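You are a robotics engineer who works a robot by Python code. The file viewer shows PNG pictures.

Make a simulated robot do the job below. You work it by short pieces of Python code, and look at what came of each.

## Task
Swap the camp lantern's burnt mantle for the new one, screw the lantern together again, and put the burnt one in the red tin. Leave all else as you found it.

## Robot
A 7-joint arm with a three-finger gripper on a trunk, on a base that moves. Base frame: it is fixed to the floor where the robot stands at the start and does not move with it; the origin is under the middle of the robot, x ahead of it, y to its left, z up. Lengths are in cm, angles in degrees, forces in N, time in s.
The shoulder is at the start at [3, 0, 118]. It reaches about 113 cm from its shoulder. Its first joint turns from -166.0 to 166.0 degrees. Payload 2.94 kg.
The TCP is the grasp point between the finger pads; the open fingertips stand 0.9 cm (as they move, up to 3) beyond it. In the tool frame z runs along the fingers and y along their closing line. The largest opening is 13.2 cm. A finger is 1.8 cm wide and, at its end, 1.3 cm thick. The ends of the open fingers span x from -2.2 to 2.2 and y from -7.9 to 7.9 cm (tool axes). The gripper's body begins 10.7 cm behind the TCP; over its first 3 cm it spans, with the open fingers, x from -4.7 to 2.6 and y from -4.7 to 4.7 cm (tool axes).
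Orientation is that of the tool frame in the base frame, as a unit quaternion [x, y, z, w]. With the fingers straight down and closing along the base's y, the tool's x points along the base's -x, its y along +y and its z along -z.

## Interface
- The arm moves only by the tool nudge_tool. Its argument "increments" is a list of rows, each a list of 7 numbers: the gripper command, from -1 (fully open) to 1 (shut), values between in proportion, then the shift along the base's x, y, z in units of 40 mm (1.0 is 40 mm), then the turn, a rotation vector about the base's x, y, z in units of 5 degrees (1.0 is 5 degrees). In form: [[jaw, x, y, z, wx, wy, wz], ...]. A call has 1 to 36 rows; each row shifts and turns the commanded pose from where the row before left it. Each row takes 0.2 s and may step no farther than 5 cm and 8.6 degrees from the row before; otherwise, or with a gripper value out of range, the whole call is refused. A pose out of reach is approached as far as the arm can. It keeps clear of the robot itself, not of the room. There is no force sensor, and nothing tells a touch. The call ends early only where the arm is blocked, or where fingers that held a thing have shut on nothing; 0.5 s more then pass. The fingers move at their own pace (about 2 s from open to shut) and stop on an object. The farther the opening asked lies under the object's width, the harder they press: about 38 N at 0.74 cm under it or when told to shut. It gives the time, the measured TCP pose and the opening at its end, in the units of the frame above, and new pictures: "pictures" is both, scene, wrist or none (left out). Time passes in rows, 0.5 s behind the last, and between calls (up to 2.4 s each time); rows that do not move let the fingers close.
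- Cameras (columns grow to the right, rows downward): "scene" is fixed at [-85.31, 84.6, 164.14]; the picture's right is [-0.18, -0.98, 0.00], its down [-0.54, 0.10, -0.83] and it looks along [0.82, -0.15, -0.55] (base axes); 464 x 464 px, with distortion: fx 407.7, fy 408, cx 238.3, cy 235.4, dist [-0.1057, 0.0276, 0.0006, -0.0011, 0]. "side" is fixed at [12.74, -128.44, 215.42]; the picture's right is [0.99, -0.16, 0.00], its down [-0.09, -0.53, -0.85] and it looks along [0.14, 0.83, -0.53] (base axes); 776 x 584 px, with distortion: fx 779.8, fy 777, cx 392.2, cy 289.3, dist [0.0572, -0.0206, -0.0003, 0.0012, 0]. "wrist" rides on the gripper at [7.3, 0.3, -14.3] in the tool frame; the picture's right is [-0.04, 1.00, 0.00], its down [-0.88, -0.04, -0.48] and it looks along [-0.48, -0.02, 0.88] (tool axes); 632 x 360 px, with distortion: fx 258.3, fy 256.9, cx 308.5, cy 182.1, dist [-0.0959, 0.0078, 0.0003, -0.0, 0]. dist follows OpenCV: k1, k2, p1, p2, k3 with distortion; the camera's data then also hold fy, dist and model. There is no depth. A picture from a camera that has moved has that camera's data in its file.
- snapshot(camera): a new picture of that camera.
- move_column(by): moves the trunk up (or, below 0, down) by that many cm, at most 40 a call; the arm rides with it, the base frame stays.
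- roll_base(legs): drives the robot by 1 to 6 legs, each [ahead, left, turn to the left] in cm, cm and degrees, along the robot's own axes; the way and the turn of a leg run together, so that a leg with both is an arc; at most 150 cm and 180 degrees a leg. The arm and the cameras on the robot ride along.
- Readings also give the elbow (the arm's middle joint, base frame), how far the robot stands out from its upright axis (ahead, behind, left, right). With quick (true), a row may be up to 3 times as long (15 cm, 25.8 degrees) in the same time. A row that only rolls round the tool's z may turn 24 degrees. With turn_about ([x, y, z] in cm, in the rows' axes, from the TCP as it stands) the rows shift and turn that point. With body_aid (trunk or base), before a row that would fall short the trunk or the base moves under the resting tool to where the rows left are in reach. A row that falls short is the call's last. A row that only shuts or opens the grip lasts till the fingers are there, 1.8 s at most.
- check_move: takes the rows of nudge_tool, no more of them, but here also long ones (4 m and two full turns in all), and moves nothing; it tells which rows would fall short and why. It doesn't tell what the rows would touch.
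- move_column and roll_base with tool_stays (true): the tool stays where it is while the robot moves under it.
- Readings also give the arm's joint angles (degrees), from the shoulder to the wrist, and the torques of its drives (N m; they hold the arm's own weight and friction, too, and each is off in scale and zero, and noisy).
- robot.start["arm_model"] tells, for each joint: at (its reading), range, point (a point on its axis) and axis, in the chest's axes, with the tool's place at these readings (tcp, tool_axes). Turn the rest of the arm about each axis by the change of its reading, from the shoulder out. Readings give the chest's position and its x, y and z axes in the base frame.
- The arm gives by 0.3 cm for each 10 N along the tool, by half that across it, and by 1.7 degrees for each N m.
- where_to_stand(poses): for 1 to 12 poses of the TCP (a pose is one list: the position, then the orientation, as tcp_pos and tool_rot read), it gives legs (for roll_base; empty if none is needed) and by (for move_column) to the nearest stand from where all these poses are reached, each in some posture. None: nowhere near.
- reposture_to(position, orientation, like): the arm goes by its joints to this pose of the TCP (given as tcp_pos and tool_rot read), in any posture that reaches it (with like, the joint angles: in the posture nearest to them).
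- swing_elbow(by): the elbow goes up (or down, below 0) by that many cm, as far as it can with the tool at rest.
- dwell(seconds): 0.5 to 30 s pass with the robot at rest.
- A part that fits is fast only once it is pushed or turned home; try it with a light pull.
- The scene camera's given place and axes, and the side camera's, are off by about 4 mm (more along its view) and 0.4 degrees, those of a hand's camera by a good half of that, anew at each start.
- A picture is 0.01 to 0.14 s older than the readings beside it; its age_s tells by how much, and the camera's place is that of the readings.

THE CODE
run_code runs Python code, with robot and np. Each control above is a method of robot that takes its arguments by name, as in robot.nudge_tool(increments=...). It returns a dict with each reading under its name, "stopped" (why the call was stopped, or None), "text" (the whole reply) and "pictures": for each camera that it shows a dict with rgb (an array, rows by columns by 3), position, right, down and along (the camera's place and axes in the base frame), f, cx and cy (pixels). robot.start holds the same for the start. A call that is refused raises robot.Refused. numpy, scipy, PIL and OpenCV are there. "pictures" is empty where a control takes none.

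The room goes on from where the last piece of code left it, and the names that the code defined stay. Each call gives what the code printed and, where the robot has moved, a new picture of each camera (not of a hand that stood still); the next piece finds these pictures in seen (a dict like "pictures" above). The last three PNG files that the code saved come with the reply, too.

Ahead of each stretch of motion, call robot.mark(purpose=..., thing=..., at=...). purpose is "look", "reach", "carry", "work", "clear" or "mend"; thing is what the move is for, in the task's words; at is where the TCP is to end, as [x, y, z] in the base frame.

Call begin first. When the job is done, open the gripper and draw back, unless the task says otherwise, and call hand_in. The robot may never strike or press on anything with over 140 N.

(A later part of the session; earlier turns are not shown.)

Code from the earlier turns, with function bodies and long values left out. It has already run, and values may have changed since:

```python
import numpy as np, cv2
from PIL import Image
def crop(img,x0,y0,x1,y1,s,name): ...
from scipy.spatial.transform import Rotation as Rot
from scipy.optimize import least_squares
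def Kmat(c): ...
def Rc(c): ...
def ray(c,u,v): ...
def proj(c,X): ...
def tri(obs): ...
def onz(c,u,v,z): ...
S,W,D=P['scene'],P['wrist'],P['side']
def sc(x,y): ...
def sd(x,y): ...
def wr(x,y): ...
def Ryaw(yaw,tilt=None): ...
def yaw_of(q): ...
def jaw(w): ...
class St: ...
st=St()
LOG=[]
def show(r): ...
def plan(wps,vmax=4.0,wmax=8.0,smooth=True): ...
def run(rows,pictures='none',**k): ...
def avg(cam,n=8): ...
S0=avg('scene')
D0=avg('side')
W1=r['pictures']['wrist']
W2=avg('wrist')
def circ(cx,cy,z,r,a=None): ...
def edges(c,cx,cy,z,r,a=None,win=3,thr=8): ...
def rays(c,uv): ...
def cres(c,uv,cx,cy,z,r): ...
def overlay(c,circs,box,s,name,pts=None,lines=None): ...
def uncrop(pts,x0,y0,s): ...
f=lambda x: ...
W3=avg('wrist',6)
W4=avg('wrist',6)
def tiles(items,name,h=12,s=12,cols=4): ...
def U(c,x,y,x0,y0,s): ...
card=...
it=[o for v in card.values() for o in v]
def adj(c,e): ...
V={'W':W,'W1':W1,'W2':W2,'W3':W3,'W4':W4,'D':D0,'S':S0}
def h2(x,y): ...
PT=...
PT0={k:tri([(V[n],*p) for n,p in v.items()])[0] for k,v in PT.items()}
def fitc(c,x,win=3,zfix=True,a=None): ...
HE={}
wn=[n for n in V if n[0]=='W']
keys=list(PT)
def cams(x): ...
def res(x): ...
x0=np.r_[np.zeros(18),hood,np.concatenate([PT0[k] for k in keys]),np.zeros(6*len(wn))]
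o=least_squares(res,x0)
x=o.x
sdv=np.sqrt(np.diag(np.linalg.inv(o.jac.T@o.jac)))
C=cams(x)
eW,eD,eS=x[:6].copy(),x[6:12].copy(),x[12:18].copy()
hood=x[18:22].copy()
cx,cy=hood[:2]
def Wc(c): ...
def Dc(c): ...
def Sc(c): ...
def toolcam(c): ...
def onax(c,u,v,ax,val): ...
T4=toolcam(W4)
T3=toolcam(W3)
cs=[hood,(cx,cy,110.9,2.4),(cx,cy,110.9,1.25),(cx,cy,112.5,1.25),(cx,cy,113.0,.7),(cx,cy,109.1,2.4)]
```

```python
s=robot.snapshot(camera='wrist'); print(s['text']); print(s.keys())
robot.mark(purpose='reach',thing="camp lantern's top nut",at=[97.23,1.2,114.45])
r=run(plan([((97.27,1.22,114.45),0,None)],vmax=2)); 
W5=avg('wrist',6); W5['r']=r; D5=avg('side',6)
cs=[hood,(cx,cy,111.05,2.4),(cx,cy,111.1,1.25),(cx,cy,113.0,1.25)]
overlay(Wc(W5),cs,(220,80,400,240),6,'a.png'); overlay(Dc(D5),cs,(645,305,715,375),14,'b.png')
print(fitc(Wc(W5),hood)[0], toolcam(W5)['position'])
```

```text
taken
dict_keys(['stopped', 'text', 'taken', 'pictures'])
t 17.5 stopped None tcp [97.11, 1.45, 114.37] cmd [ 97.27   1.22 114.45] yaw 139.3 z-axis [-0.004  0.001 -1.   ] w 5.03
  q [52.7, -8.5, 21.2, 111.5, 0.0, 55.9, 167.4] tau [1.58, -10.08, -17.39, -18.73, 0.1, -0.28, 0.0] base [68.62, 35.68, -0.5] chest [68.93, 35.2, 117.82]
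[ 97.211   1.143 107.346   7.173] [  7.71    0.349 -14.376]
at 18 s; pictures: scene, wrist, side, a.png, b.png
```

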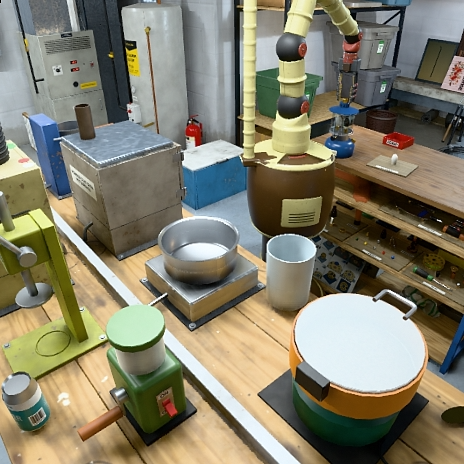

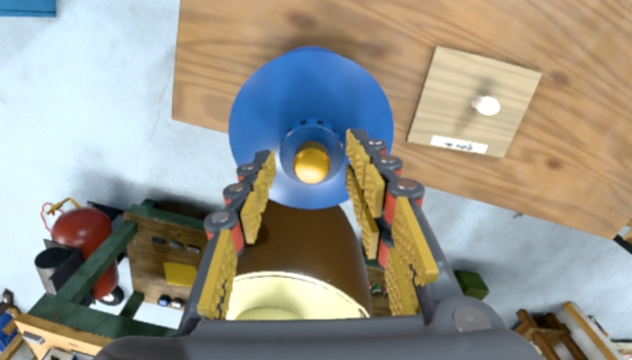

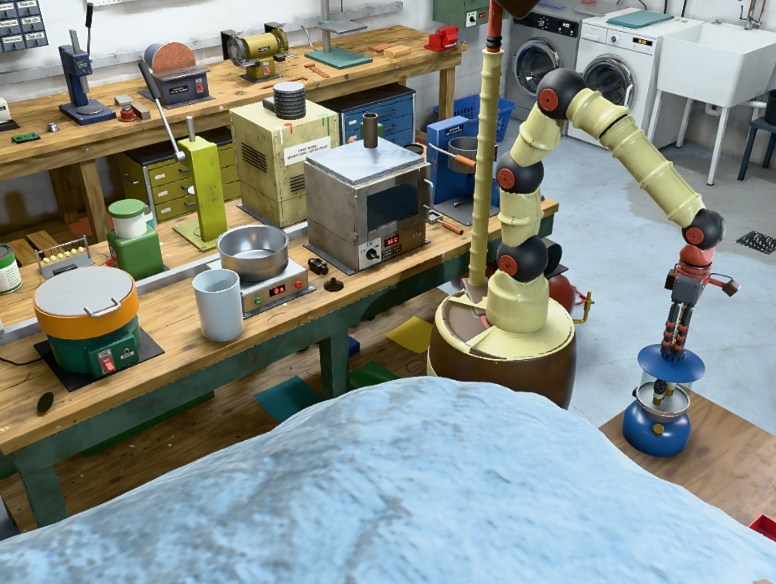

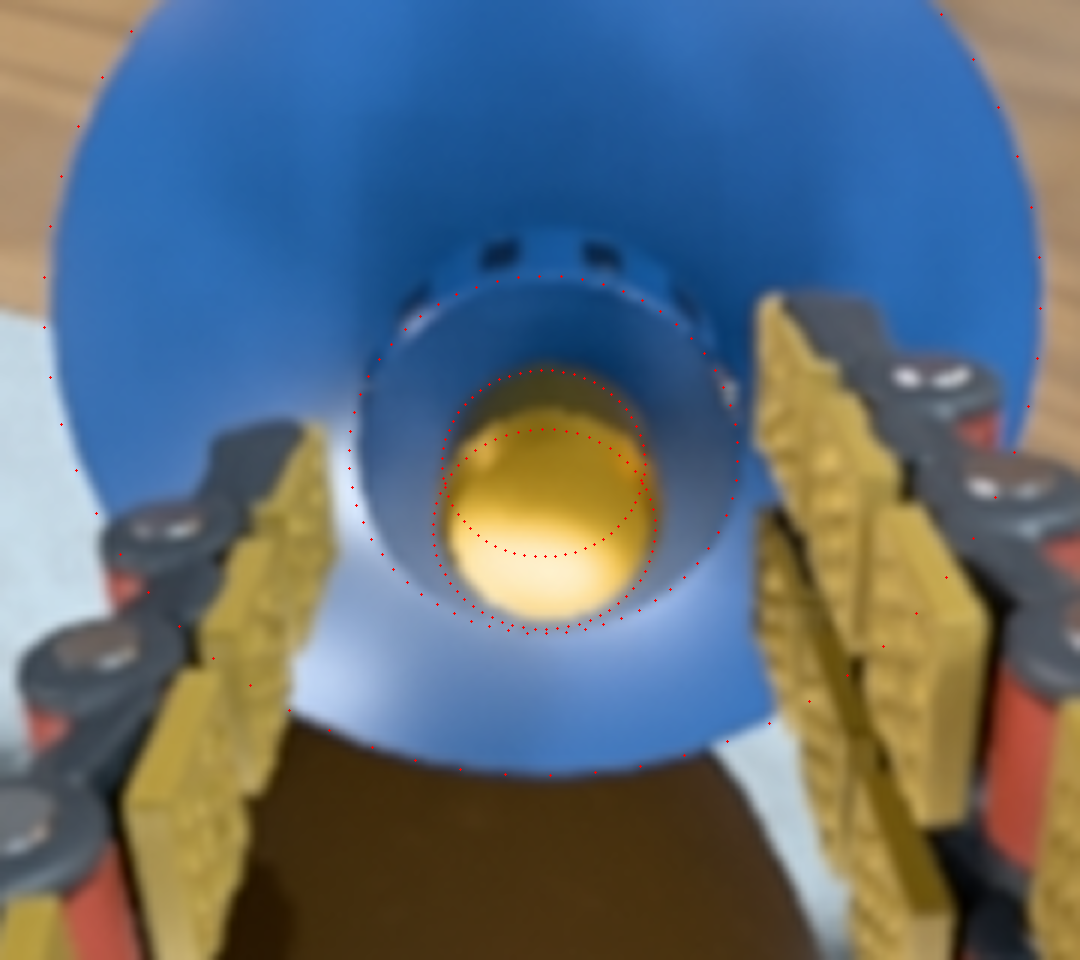

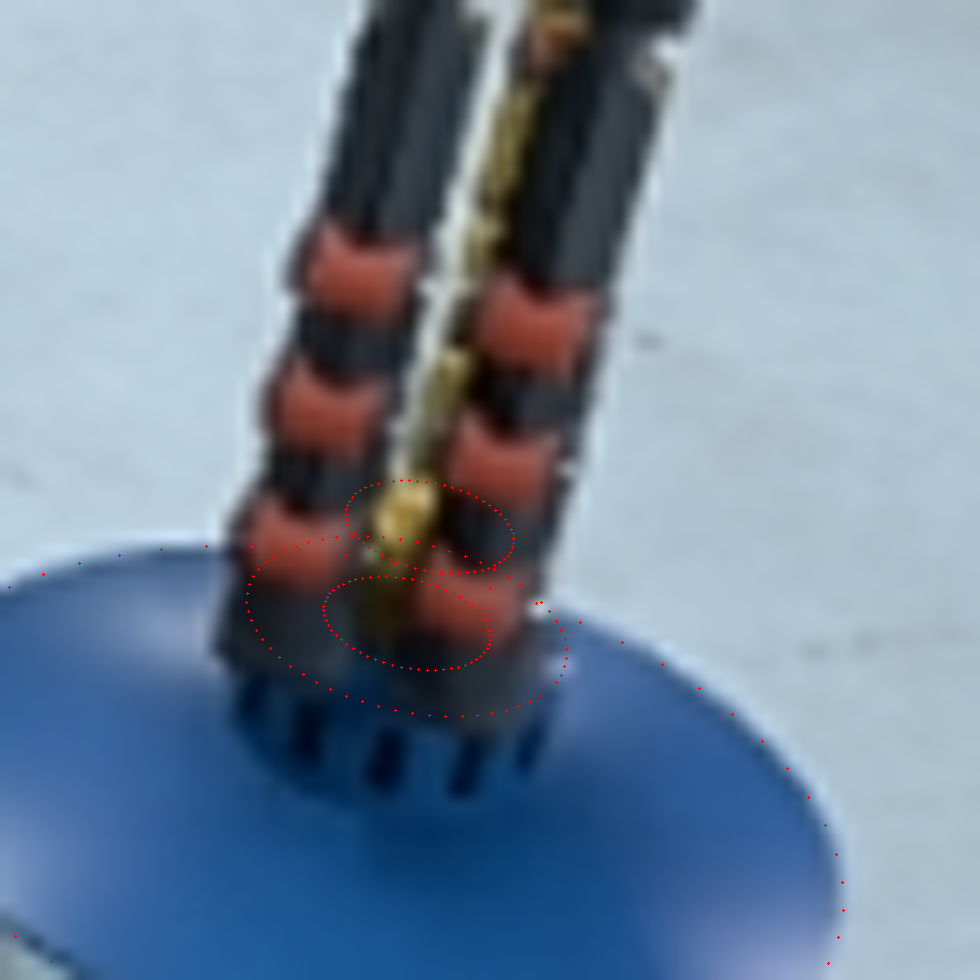

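```python
offs=[];Rs=[]
for c,r in((W,robot.start),(W1,LOG[0]),(W2,W2['r']),(W3,W3['r']),(W4,W4['r']),(W5,W5['r'])):
    R=Rot.from_quat(r['tool_rot']).as_matrix(); o_=R.T@(c['position']-np.array(r['tcp_pos'])); offs.append(o_); Rs.append(Rc(c)@R); print(o_,(Rc(c)@R).ravel().round(4))
print(seen['wrist']['position'],W5['position'])
print(robot.check_move(increments=[[st.j,0,0,0,0,0,0]]))
```

```text
[  7.298   0.461 -14.402] [-0.044  0.999 -0.001 -0.878 -0.039 -0.478 -0.477 -0.021  0.878]
[  7.134   0.325 -14.322] [-0.043  0.999 -0.001 -0.879 -0.039 -0.475 -0.474 -0.019  0.88 ]
[  7.299   0.311 -14.533] [-0.042  0.999  0.001 -0.88  -0.037 -0.474 -0.473 -0.021  0.881]
[  7.319   0.466 -14.38 ] [-0.043  0.999 -0.001 -0.879 -0.038 -0.476 -0.476 -0.019  0.879]
[  7.371   0.248 -14.514] [-0.042  0.999  0.001 -0.879 -0.036 -0.476 -0.475 -0.021  0.88 ]
[  7.606   0.382 -14.388] [-0.042  0.999  0.001 -0.879 -0.037 -0.476 -0.475 -0.021  0.88 ]
[102.68  -3.82 128.73] [102.68  -3.82 128.73]
{'stopped': None, 'text': 'every row is in reach', 'every row is in reach': '', 'pictures': {}}
at 18 s; pictures: scene, wrist, side
```

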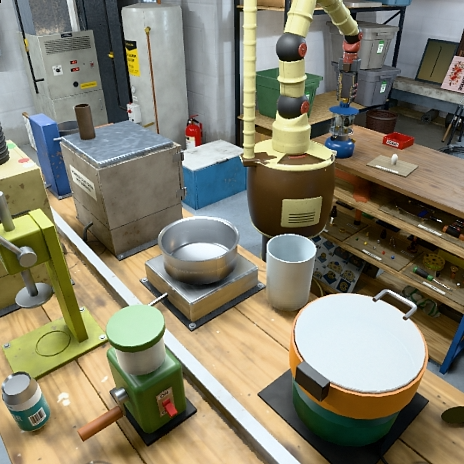

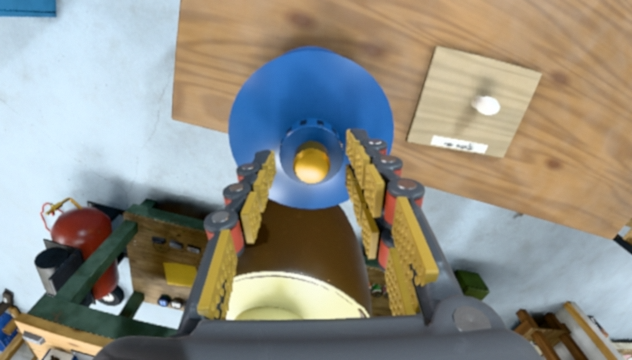

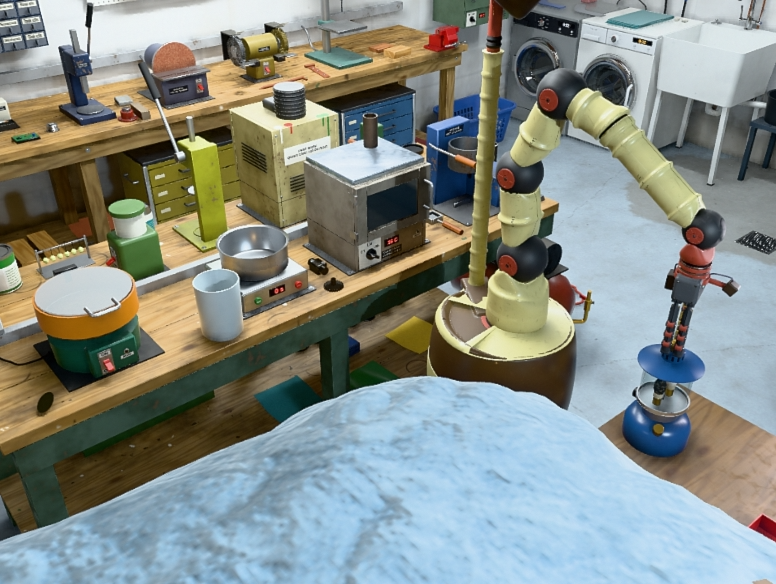

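```python
RCT=Rot.from_matrix(np.mean(Rs,0)).as_matrix(); OFF=np.array([7.31,.33,-14.34])
def ctcp(c):
    R=Rc(c).T@RCT; return np.array(c['position'])-R@OFF,R
def toolcam(c):
    p,R=ctcp(c); c2=Wc(c); t=dict(c2); t['position']=R.T@(c2['position']-p)
    for k in('right','down','along'): t[k]=R.T@c2[k]
    return t
def look(n=5):
    c=avg('wrist',n); p,R=ctcp(c); print('  camTCP',p.round(2),'err',(p-st.p).round(2),'yaw %.2f'%np.degrees(np.arctan2(-R[1,0],-R[0,0])),'cmdyaw %.2f'%yaw_of(st.R.as_quat()),'z',R[:,2].round(4)); return c
for c in (W2,W3,W4,W5): print(ctcp(c)[0])
def grip(j): return [[j,0,0,0,0,0,0]]
def roll(deg,j=None,dz=0,step=20):
    n=int(np.ceil(abs(deg)/step-1e-9)); j=st.j if j is None else j
    return [[j,0,0,dz/4/n,0,0,deg/5/n]]*n
robot.mark(purpose='reach',thing="camp lantern's top nut",at=[97.22,1.19,114.45])
r=run([[jaw(3.5),-.05/4,-.03/4,0,0,0,0]]+grip(1)); W6=look()
robot.mark(purpose='work',thing="camp lantern's top nut",at=[97.22,1.19,114.5])
r=run(roll(20,step=7)+roll(40,step=14)); W7=look(); D7=avg('side',5)
overlay(Wc(W6),cs,(220,80,400,240),6,'a.png');overlay(Wc(W7),cs,(220,80,400,240),6,'b.png'); crop(D7['rgb'],615,330,715,465,9,'c.png')
```

```text
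[ 90.5    10.371 122.538]
[ 94.45    5.023 121.173]
[ 97.334   1.196 119.195]
[ 97.304   1.222 114.417]
t 19.5 stopped None tcp [97.12, 1.28, 114.21] cmd [ 97.22   1.19 114.45] yaw 139.4 z-axis [-0.006  0.002 -1.   ] w 2.47
  q [52.7, -8.3, 21.1, 111.3, -0.1, 56.1, 167.4] tau [1.25, -10.1, -17.32, -18.78, 0.09, -0.19, 0.08] base [68.62, 35.68, -0.5] chest [68.92, 35.19, 117.82]
  camTCP [ 97.25   1.23 114.43] err [ 0.03  0.04 -0.02] yaw 139.20 cmdyaw 139.33 z [-0.006  0.003 -1.   ]
t 21.1 stopped None tcp [97.1, 1.2, 114.35] cmd [ 97.22   1.19 114.45] yaw -160.4 z-axis [-0.001 -0.006 -1.   ] w 2.47
  q [52.7, -8.7, 21.4, 111.5, -0.3, 55.7, 107.3] tau [3.17, -10.57, -17.86, -19.5, -0.8, -0.48, -0.02] base [68.62, 35.68, -0.5] chest [69.0, 35.24, 117.91]
  camTCP [ 97.22   1.26 114.44] err [-0.    0.07 -0.01] yaw -160.33 cmdyaw -160.67 z [-0.005 -0.004 -1.   ]
at 21 s; pictures: scene, wrist, side, a.png, b.png, c.png
```

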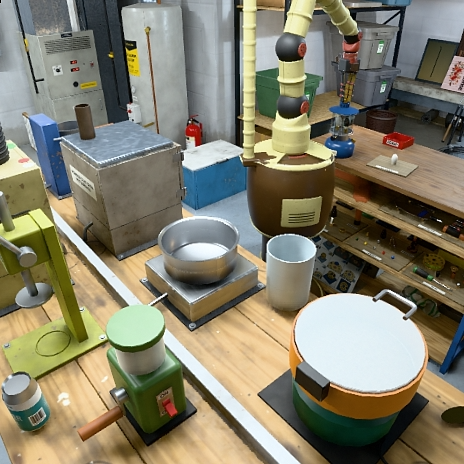

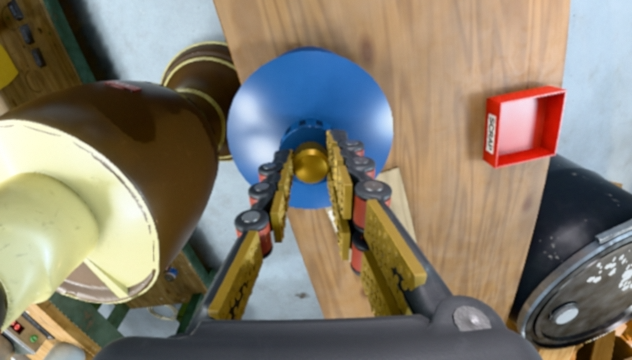

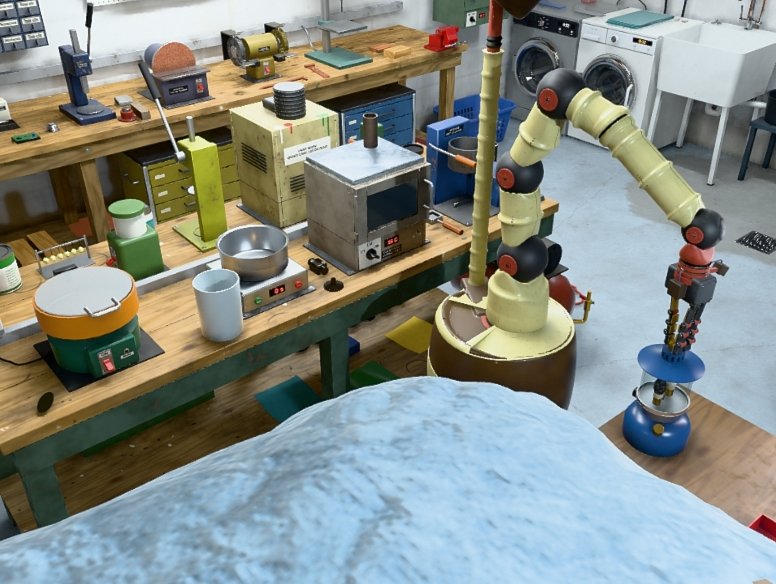

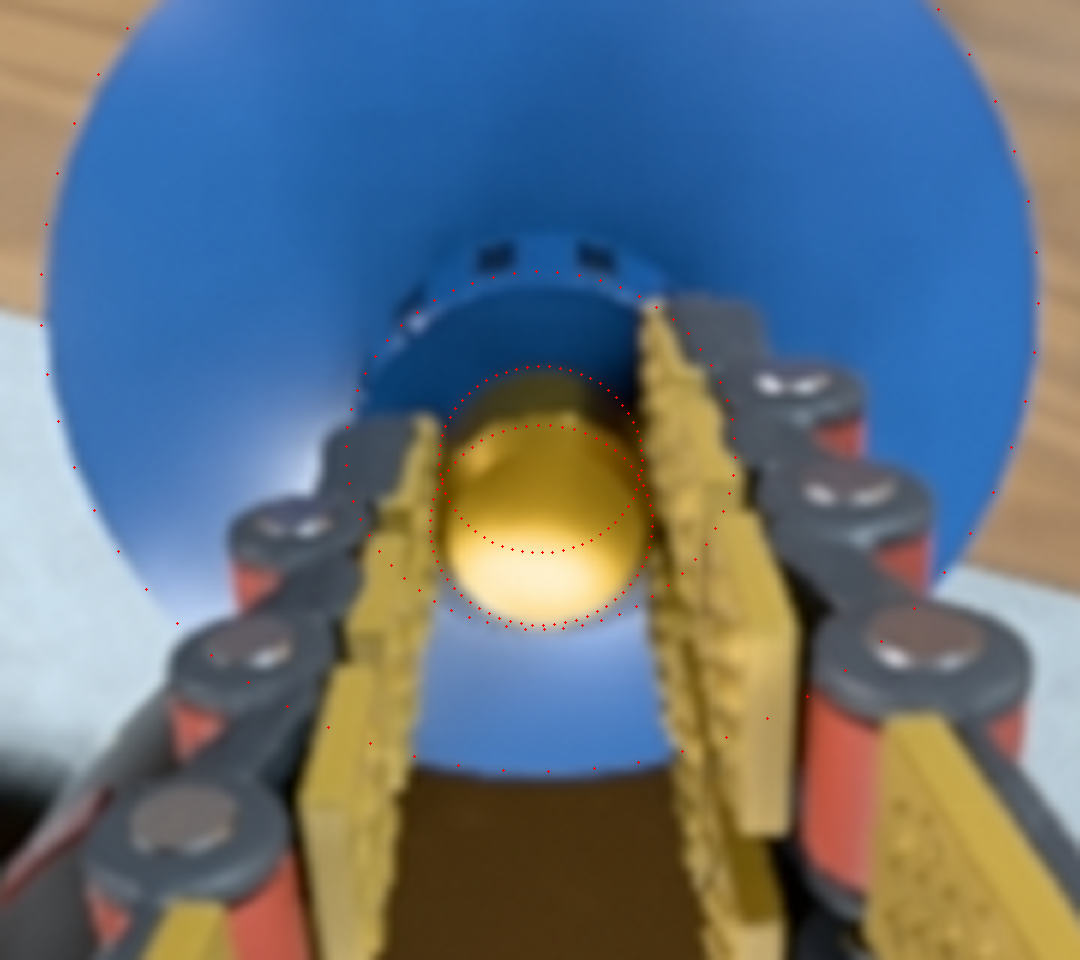

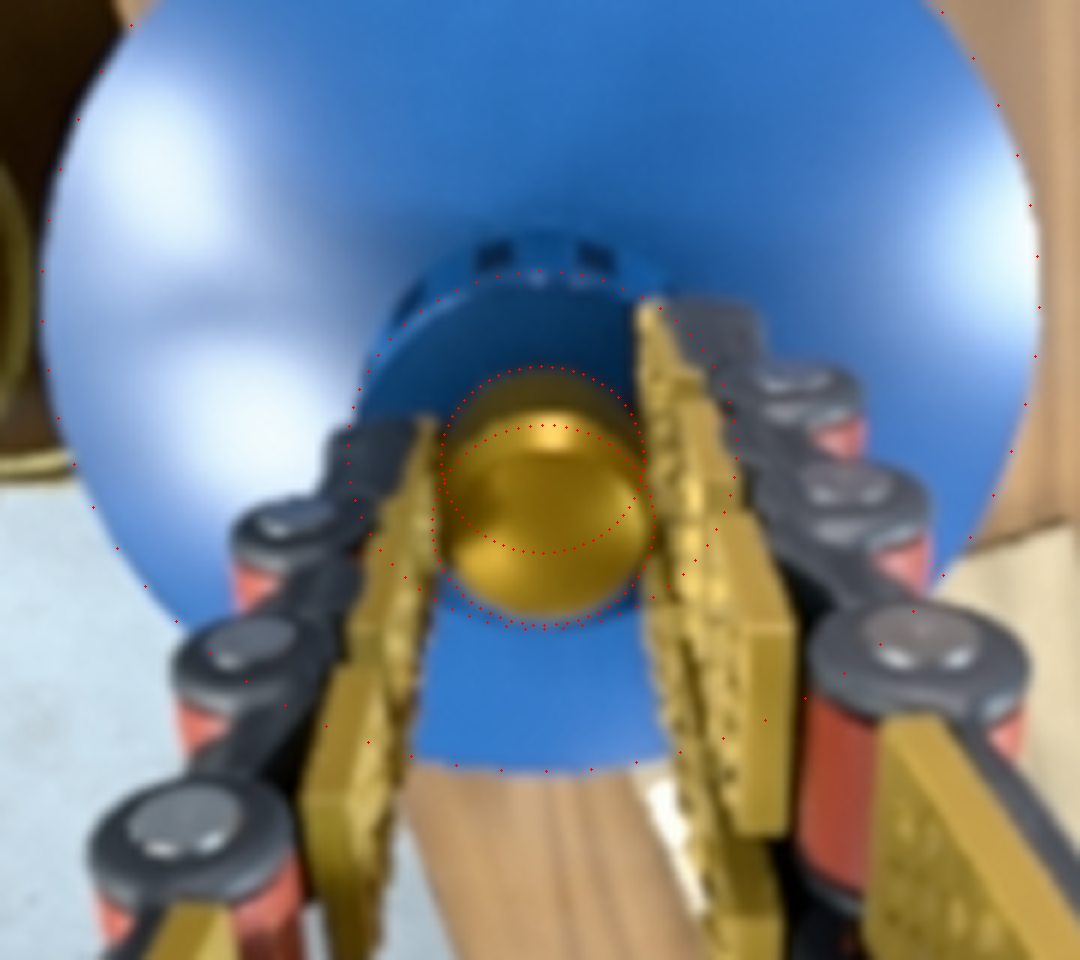

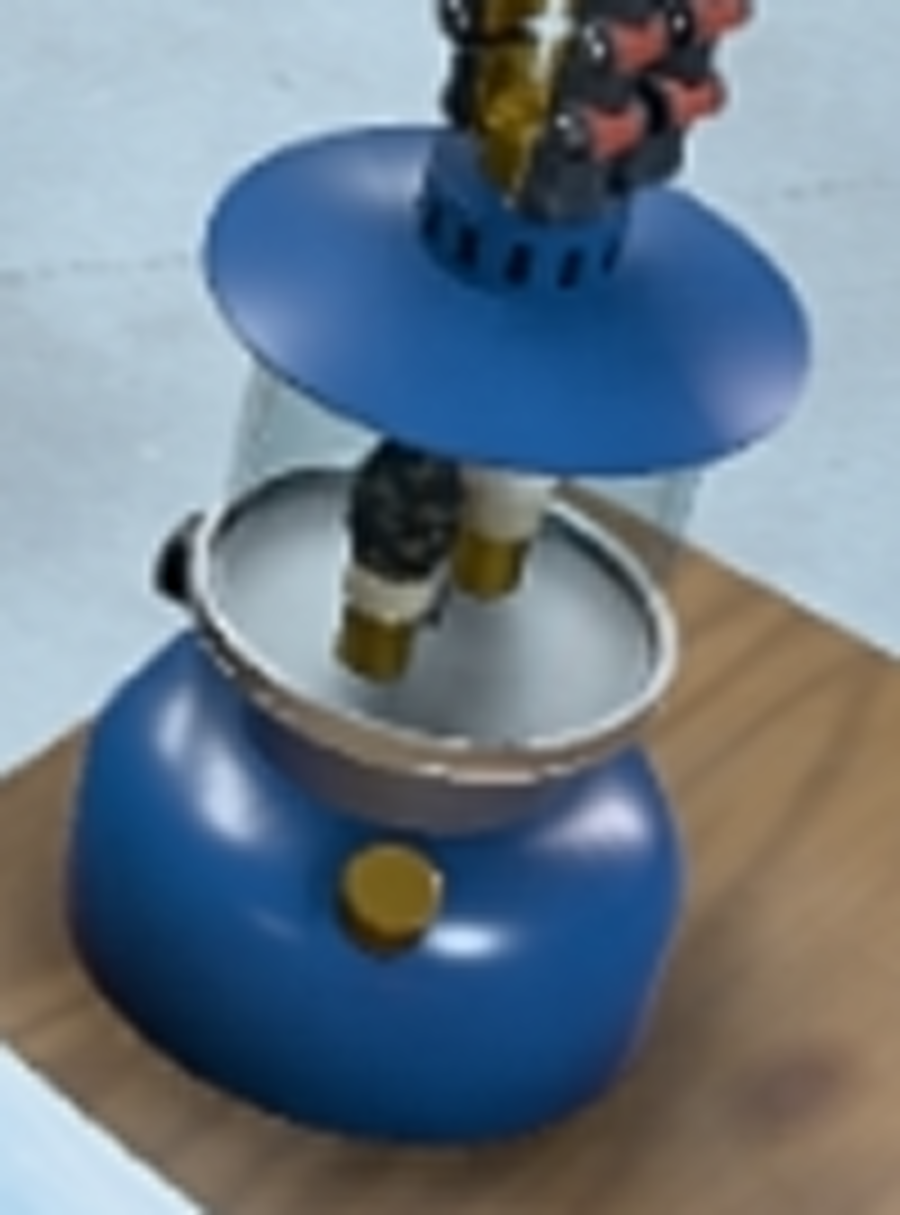

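```python
try:
    r=run(roll(275,dz=.2,step=20))
except robot.Refused as e:
    print(e)
    r=run(roll(80)+roll(8,dz=.07)+roll(80)+roll(8,dz=.07)+roll(91)+roll(8,dz=.06))
W8=look(); D8=avg('side',6)
overlay(Wc(W8),cs,(220,80,400,240),6,'a.png'); crop(D8['rgb'],615,330,715,465,9,'c.png'); print(fitc(Wc(W8),hood)[0],fitc(Wc(W7),hood)[0],fitc(Wc(W6),hood)[0],fitc(Dc(D8),hood)[0],fitc(Dc(D0),hood)[0])
```

```text
t 24.3 stopped None tcp [97.04, 1.26, 114.38] cmd [ 97.22   1.19 114.65] yaw 114.3 z-axis [-0.007  0.004 -1.   ] w 2.47
  q [52.9, -9.1, 22.3, 110.6, -0.1, 56.5, -167.8] tau [3.14, -11.64, -19.47, -20.71, -0.44, -0.09, 0.0] base [68.62, 35.68, -0.5] chest [69.03, 35.19, 117.91]
  camTCP [ 97.15   1.21 114.59] err [-0.07  0.02 -0.06] yaw 114.37 cmdyaw 114.33 z [-0.006  0.005 -1.   ]
[ 97.076   1.279 107.346   7.221] [ 97.183   1.196 107.346   7.206] [ 97.147   1.231 107.346   7.192] [ 97.229   1.216 107.346   7.237] [ 97.24    1.211 107.346   7.239]
at 24 s; pictures: scene, wrist, side, a.png, c.png
```

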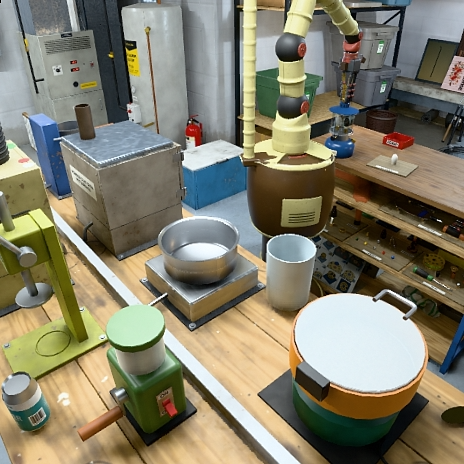

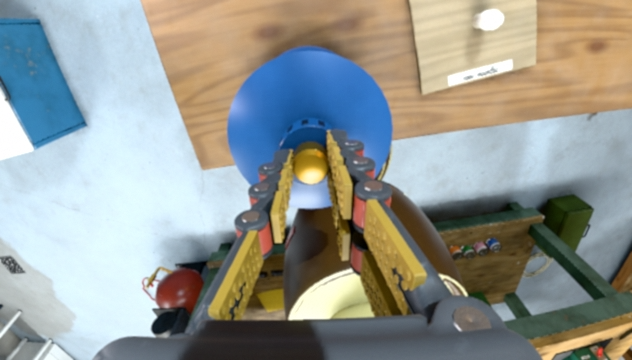

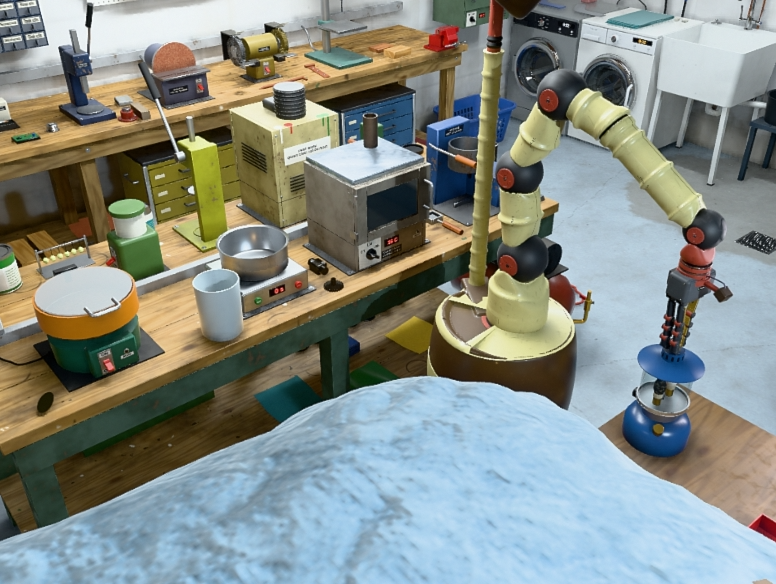

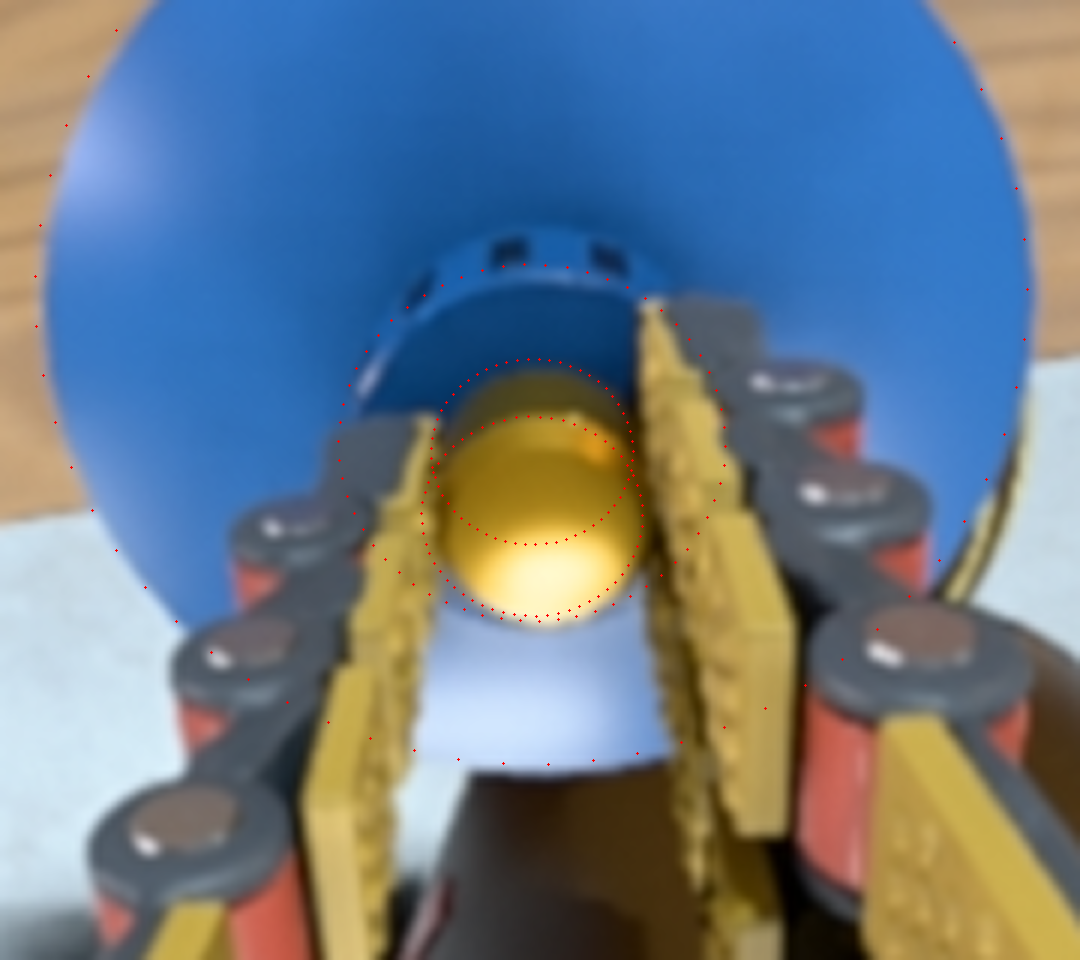

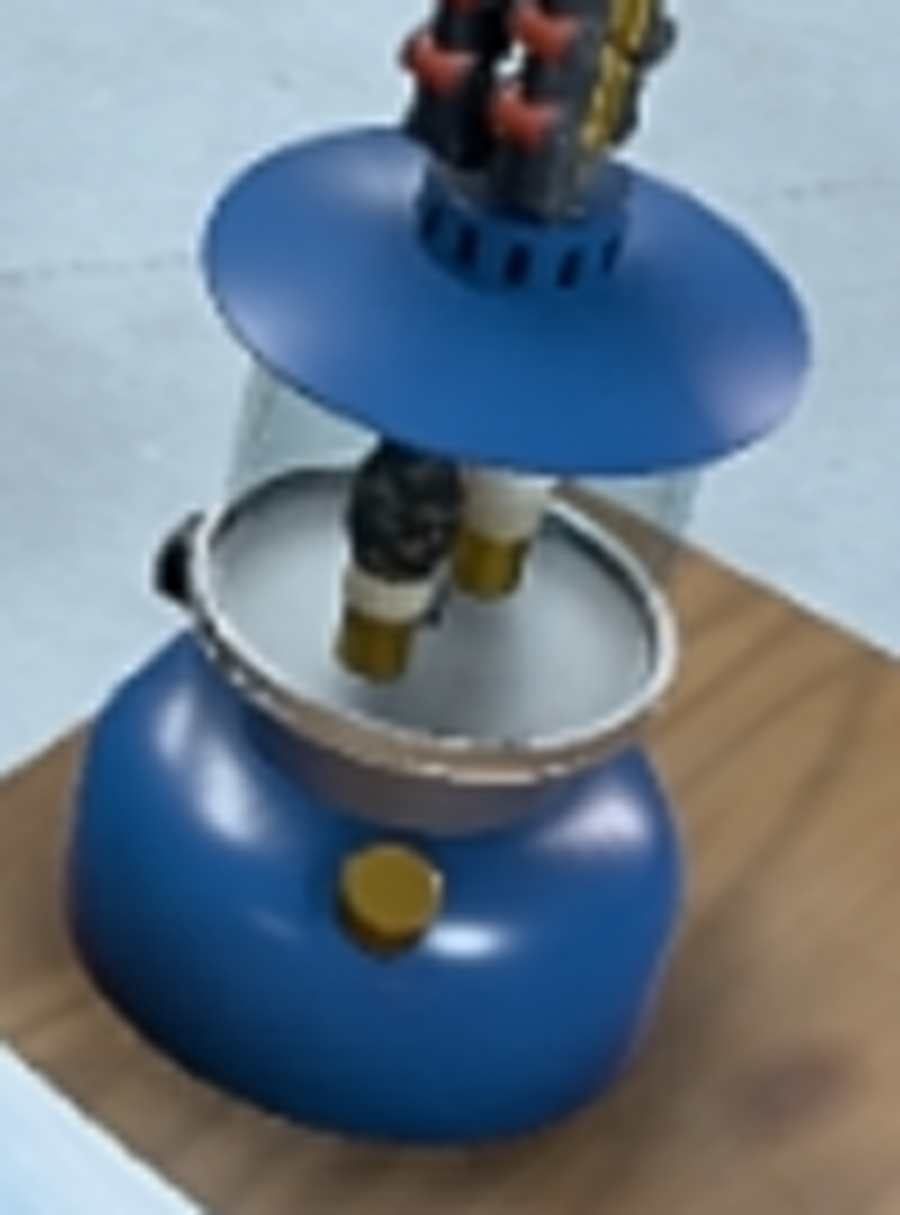

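```python
r=run([[1,0,0,.2/4,0,0,0]]); W9=look(); D9=avg('side',6)
print(fitc(Wc(W9),hood)[0],fitc(Dc(D9),hood)[0])
```

```text
t 24.7 stopped None tcp [97.07, 1.26, 114.37] cmd [ 97.22   1.19 114.85] yaw 114.2 z-axis [-0.008  0.003 -1.   ] w 2.47
  q [52.8, -9.1, 22.3, 110.6, -0.2, 56.5, -167.6] tau [2.69, -13.77, -22.53, -23.29, -0.05, -0.32, 0.04] base [68.62, 35.68, -0.5] chest [69.1, 35.19, 117.91]
  camTCP [ 97.18   1.22 114.58] err [-0.04  0.03 -0.27] yaw 114.28 cmdyaw 114.33 z [-0.007  0.005 -1.   ]
[ 97.093   1.277 107.346   7.213] [ 97.234   1.216 107.346   7.237]
at 25 s; pictures: scene, wrist, side
```

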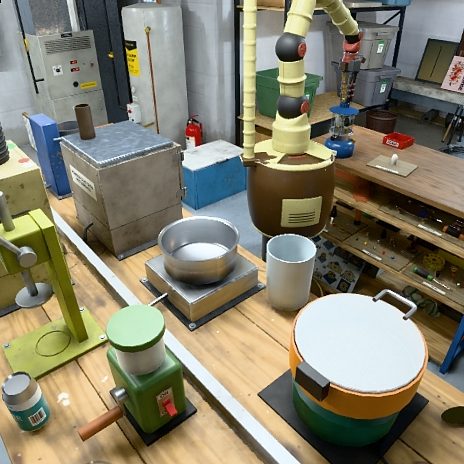

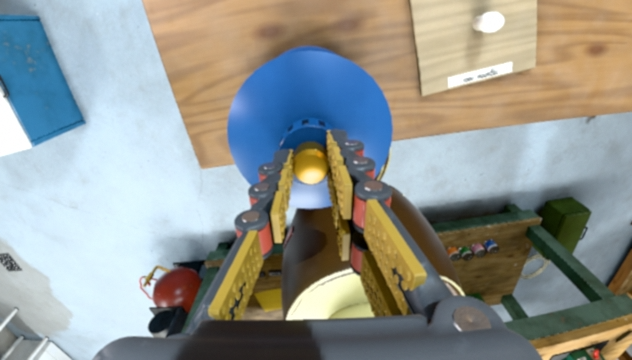

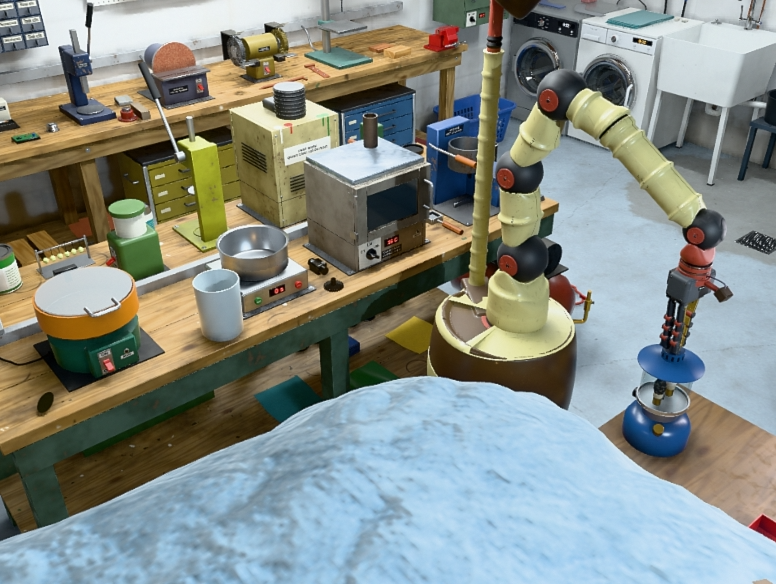

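```python
for c in (W2,W3,W4,W5): print(ctcp(c)[1][:,2])
r=run([[1,0,0,-.24/4,0,0,0]]+grip(jaw(3.8))+roll(-336,j=jaw(3.8),step=22.5)+grip(1)); W10=look()
r=run(roll(168,dz=.18,step=21)); W11=look()
r=run(roll(168,dz=.1,step=21)); W12=look(); D12=avg('side',6)
print(fitc(Dc(D12),hood)[0]); overlay(Wc(W12),cs,(220,80,400,240),6,'a.png'); crop(D12['rgb'],615,330,715,465,9,'c.png')
```

```text
[ 0.    -0.003 -1.   ]
[-0.002  0.    -1.   ]
[-0.001  0.001 -1.   ]
[-0.003  0.002 -1.   ]
t 30.0 stopped None tcp [97.17, 1.29, 114.55] cmd [ 97.22   1.19 114.61] yaw 138.2 z-axis [-0.003  0.003 -1.   ] w 2.47
  q [52.8, -9.7, 23.2, 110.0, 0.0, 56.5, 168.3] tau [3.66, -8.92, -16.97, -18.6, -0.71, -0.13, -0.01] base [68.62, 35.68, -0.5] chest [68.98, 35.11, 118.02]
  camTCP [ 97.31   1.35 114.52] err [ 0.09  0.16 -0.09] yaw 138.19 cmdyaw 138.33 z [-0.003  0.002 -1.   ]
t 32.5 stopped None tcp [97.09, 1.27, 114.47] cmd [ 97.22   1.19 114.79] yaw -53.8 z-axis [-0.003 -0.005 -1.   ] w 2.47
  q [52.7, -10.0, 23.7, 110.2, -0.2, 55.9, 0.7] tau [1.14, -11.49, -19.76, -20.87, 0.55, -0.53, 0.04] base [68.62, 35.67, -0.5] chest [69.05, 35.28, 118.11]
  camTCP [ 97.11   1.18 114.71] err [-0.11 -0.01 -0.08] yaw -53.94 cmdyaw -53.67 z [-0.001 -0.004 -1.   ]
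t 34.7 stopped None tcp [97.24, 1.36, 114.59] cmd [ 97.22   1.19 114.89] yaw 114.2 z-axis [ 0.005  0.004 -1.   ] w 2.47
  q [53.0, -10.2, 24.0, 109.9, 0.5, 56.3, -168.3] tau [2.56, -12.49, -20.78, -21.08, -0.02, 0.52, -0.03] base [68.62, 35.68, -0.5] chest [69.17, 35.07, 118.25]
  camTCP [ 97.28   1.32 114.7 ] err [ 0.06  0.13 -0.19] yaw 114.37 cmdyaw 114.33 z [ 0.004  0.005 -1.   ]
[ 97.24    1.213 107.346   7.234]
at 35 s; pictures: scene, wrist, side, a.png, c.png
```

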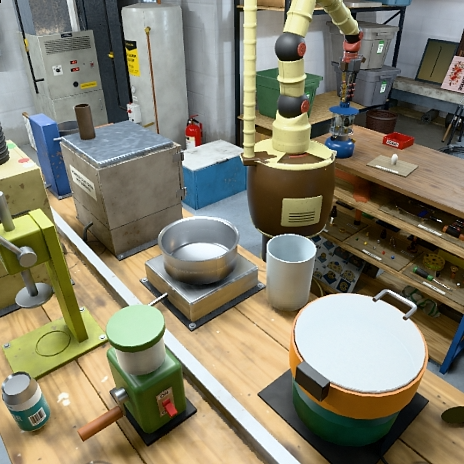

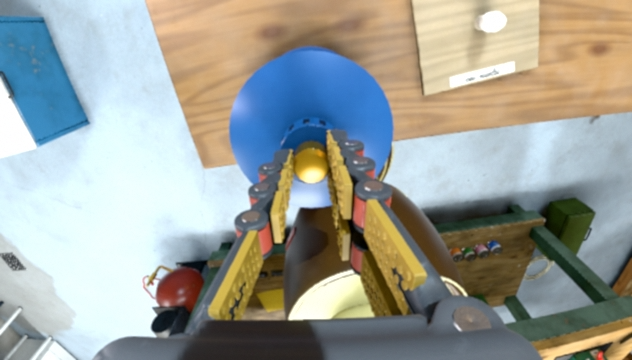

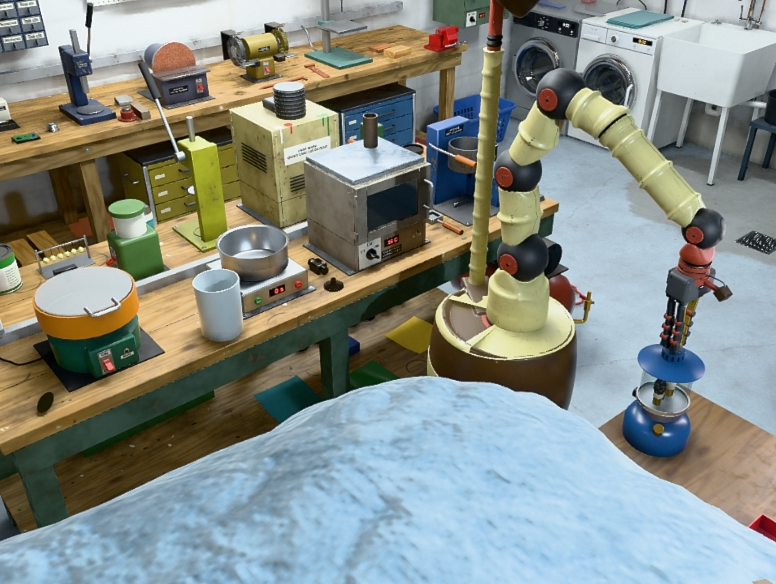

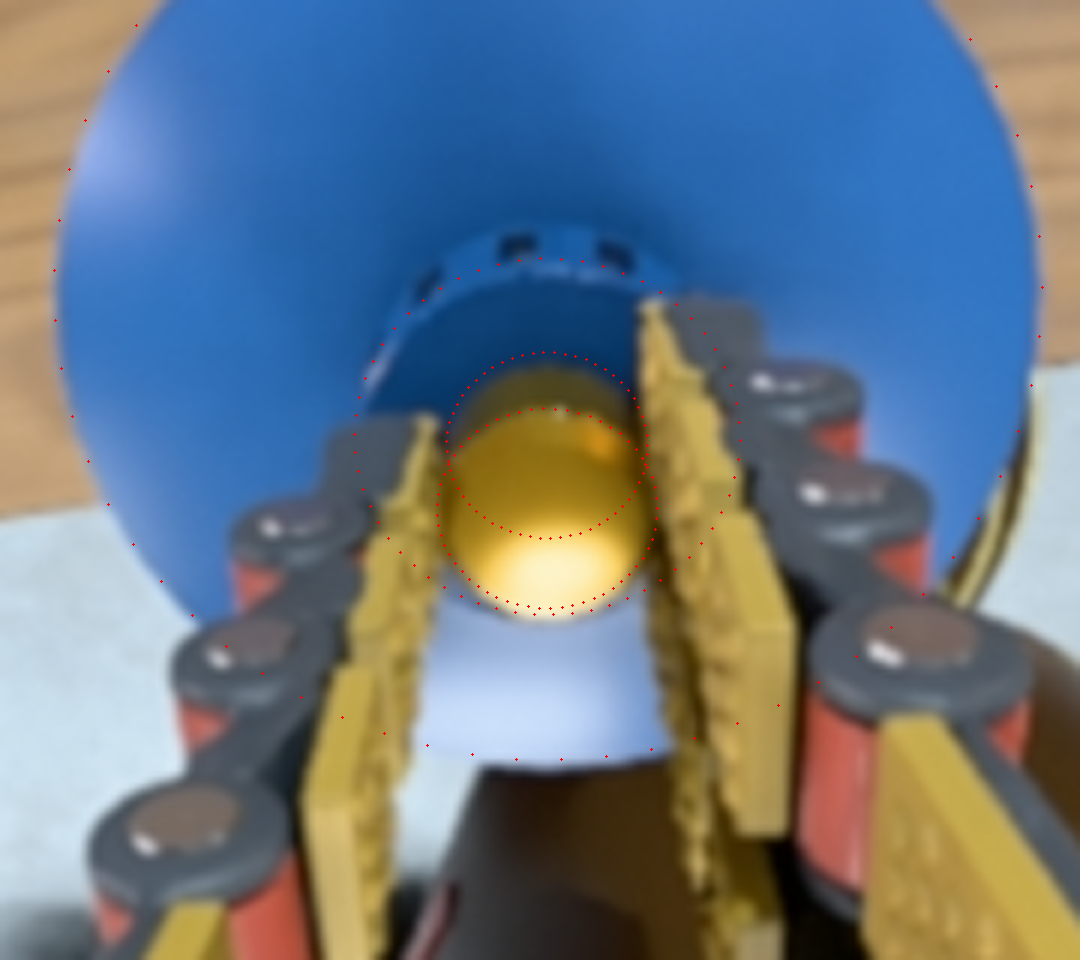

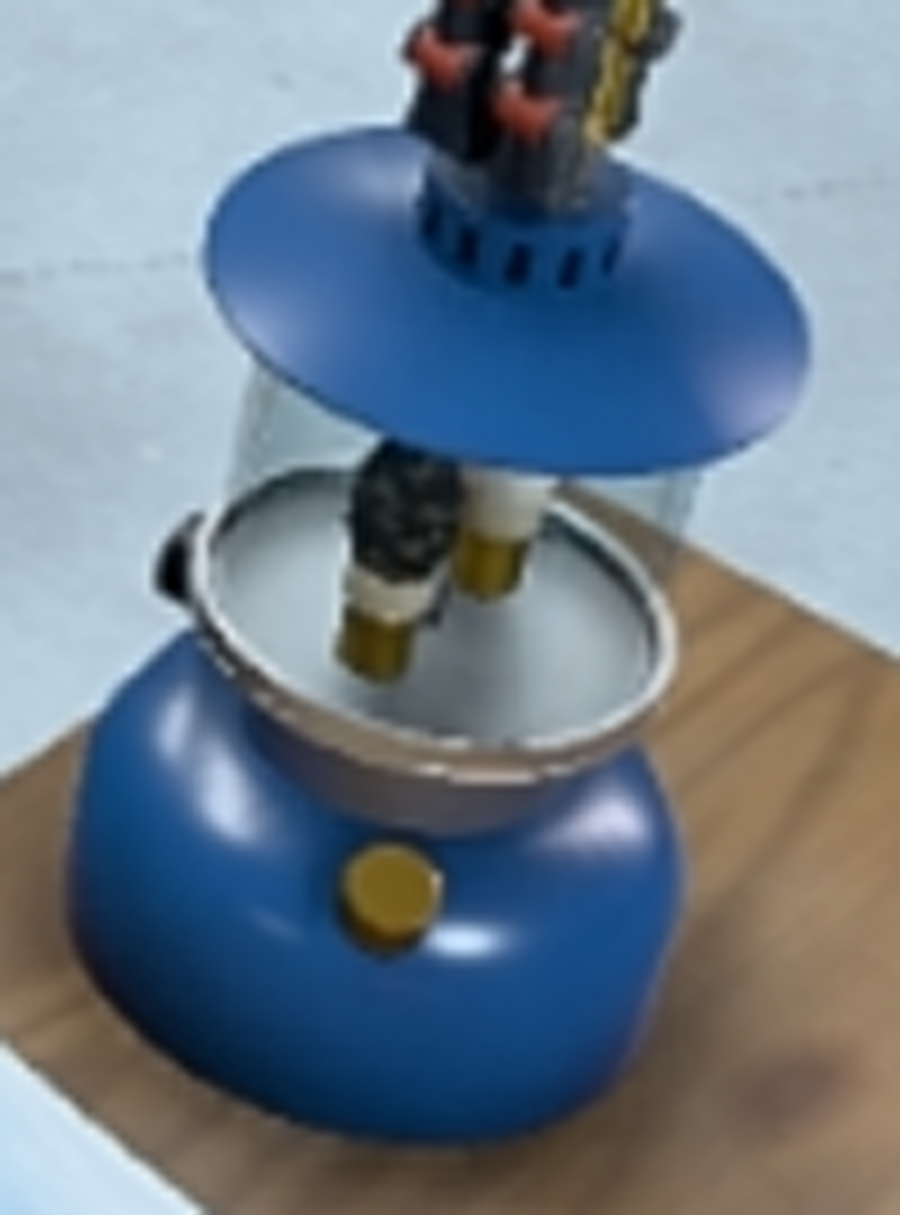

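```python
robot.mark(purpose='work',thing="camp lantern's top nut",at=[97.22,1.22,115.0])
r=run([[1,0,.03/4,-.13/4,0,0,0]]+grip(jaw(3.8))+roll(-336,j=jaw(3.8),step=22.5)+grip(1)); W10=look()
r=run(roll(168,dz=.2,step=21)); W11=look()
if r['joint torques'][2]<-18.8:
    r=run(roll(168,dz=.1,step=21)); W12=look()
D12=avg('side',6)
print(fitc(Dc(D12),hood)[0])
```

```text
t 39.9 stopped None tcp [97.2, 1.35, 114.62] cmd [ 97.22   1.22 114.76] yaw 138.1 z-axis [-0.     0.004 -1.   ] w 2.47
  q [52.9, -10.3, 24.6, 109.3, 0.3, 56.6, 168.3] tau [1.51, -9.9, -17.58, -18.42, 0.16, -0.14, -0.03] base [68.62, 35.68, -0.5] chest [69.05, 35.17, 118.21]
  camTCP [ 97.26   1.36 114.73] err [ 0.04  0.14 -0.03] yaw 137.93 cmdyaw 138.33 z [-0.001  0.005 -1.   ]
t 42.1 stopped None tcp [97.34, 1.27, 114.72] cmd [ 97.22   1.22 114.96] yaw -53.6 z-axis [ 0.003 -0.004 -1.   ] w 2.47
  q [52.7, -10.8, 24.8, 109.6, 0.0, 56.1, 0.3] tau [1.24, -10.48, -19.97, -21.36, 0.65, -0.18, -0.02] base [68.62, 35.68, -0.5] chest [69.02, 35.14, 118.21]
  camTCP [ 97.1    1.21 114.66] err [-0.12 -0.01 -0.3 ] yaw -53.58 cmdyaw -53.67 z [ 0.001 -0.004 -1.   ]
t 44.0 stopped None tcp [97.37, 1.25, 114.77] cmd [ 97.22   1.22 115.06] yaw 114.2 z-axis [-0.003  0.002 -1.   ] w 2.41
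  q [52.7, -10.5, 24.9, 109.0, -0.1, 56.9, -167.5] tau [1.37, -11.38, -20.15, -21.51, 0.74, -0.55, -0.04] base [68.62, 35.68, -0.5] chest [69.04, 35.16, 118.21]
  camTCP [ 97.28   1.16 114.88] err [ 0.06 -0.06 -0.18] yaw 114.30 cmdyaw 114.33 z [-0.006  0.004 -1.   ]
[ 97.233   1.211 107.346   7.231]
at 44 s; pictures: scene, wrist, side
```

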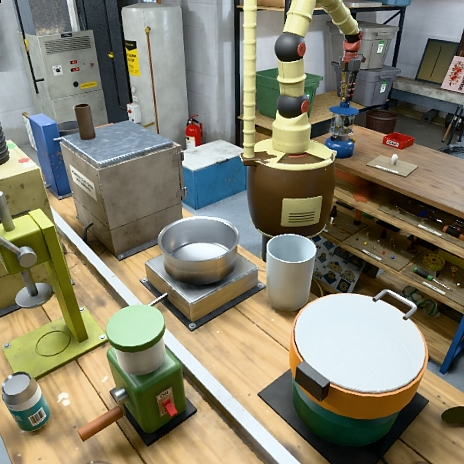

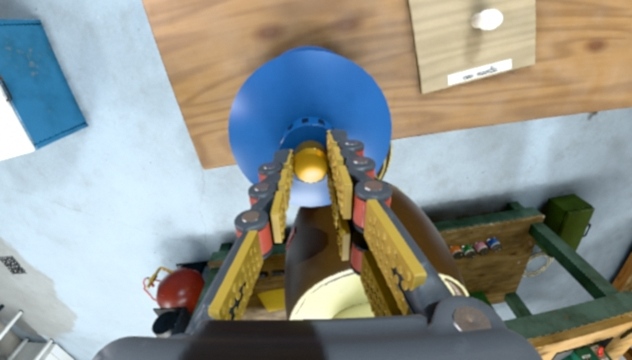

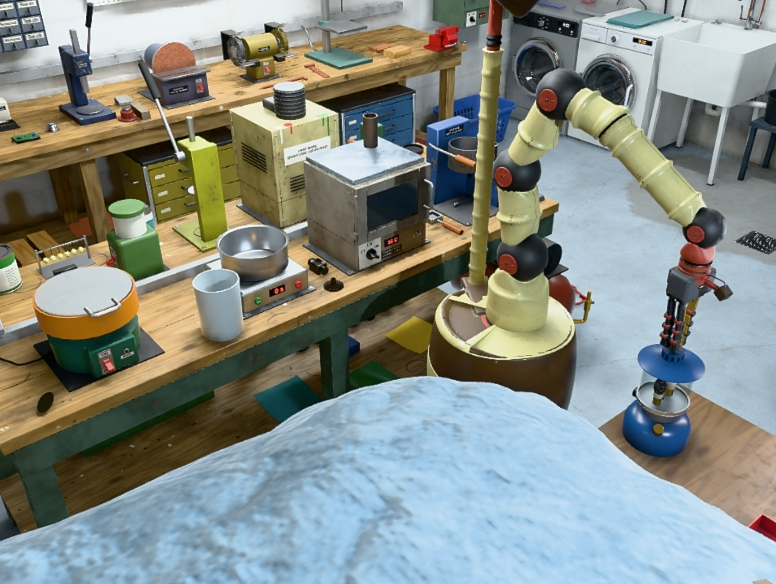

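```python
r=run([[1,0,0,.15/4,0,0,0]]); W13=look(); D13=avg('side',6)
print(fitc(Wc(W12),hood)[0],fitc(Wc(W13),hood)[0],fitc(Dc(D13),hood)[0])
```

```text
t 44.4 stopped None tcp [97.36, 1.25, 114.77] cmd [ 97.22   1.22 115.21] yaw 114.2 z-axis [-0.003  0.002 -1.   ] w 2.41
  q [52.7, -10.6, 24.9, 109.1, -0.1, 56.8, -167.5] tau [2.5, -12.91, -22.41, -22.71, 0.13, 0.11, -0.02] base [68.62, 35.68, -0.5] chest [69.08, 35.12, 118.2]
  camTCP [ 97.27   1.15 114.89] err [ 0.05 -0.07 -0.32] yaw 114.20 cmdyaw 114.33 z [-0.006  0.004 -1.   ]
[ 97.189   1.188 107.346   7.216] [ 97.192   1.189 107.346   7.221] [ 97.236   1.212 107.346   7.229]
at 44 s; pictures: scene, wrist, side
```

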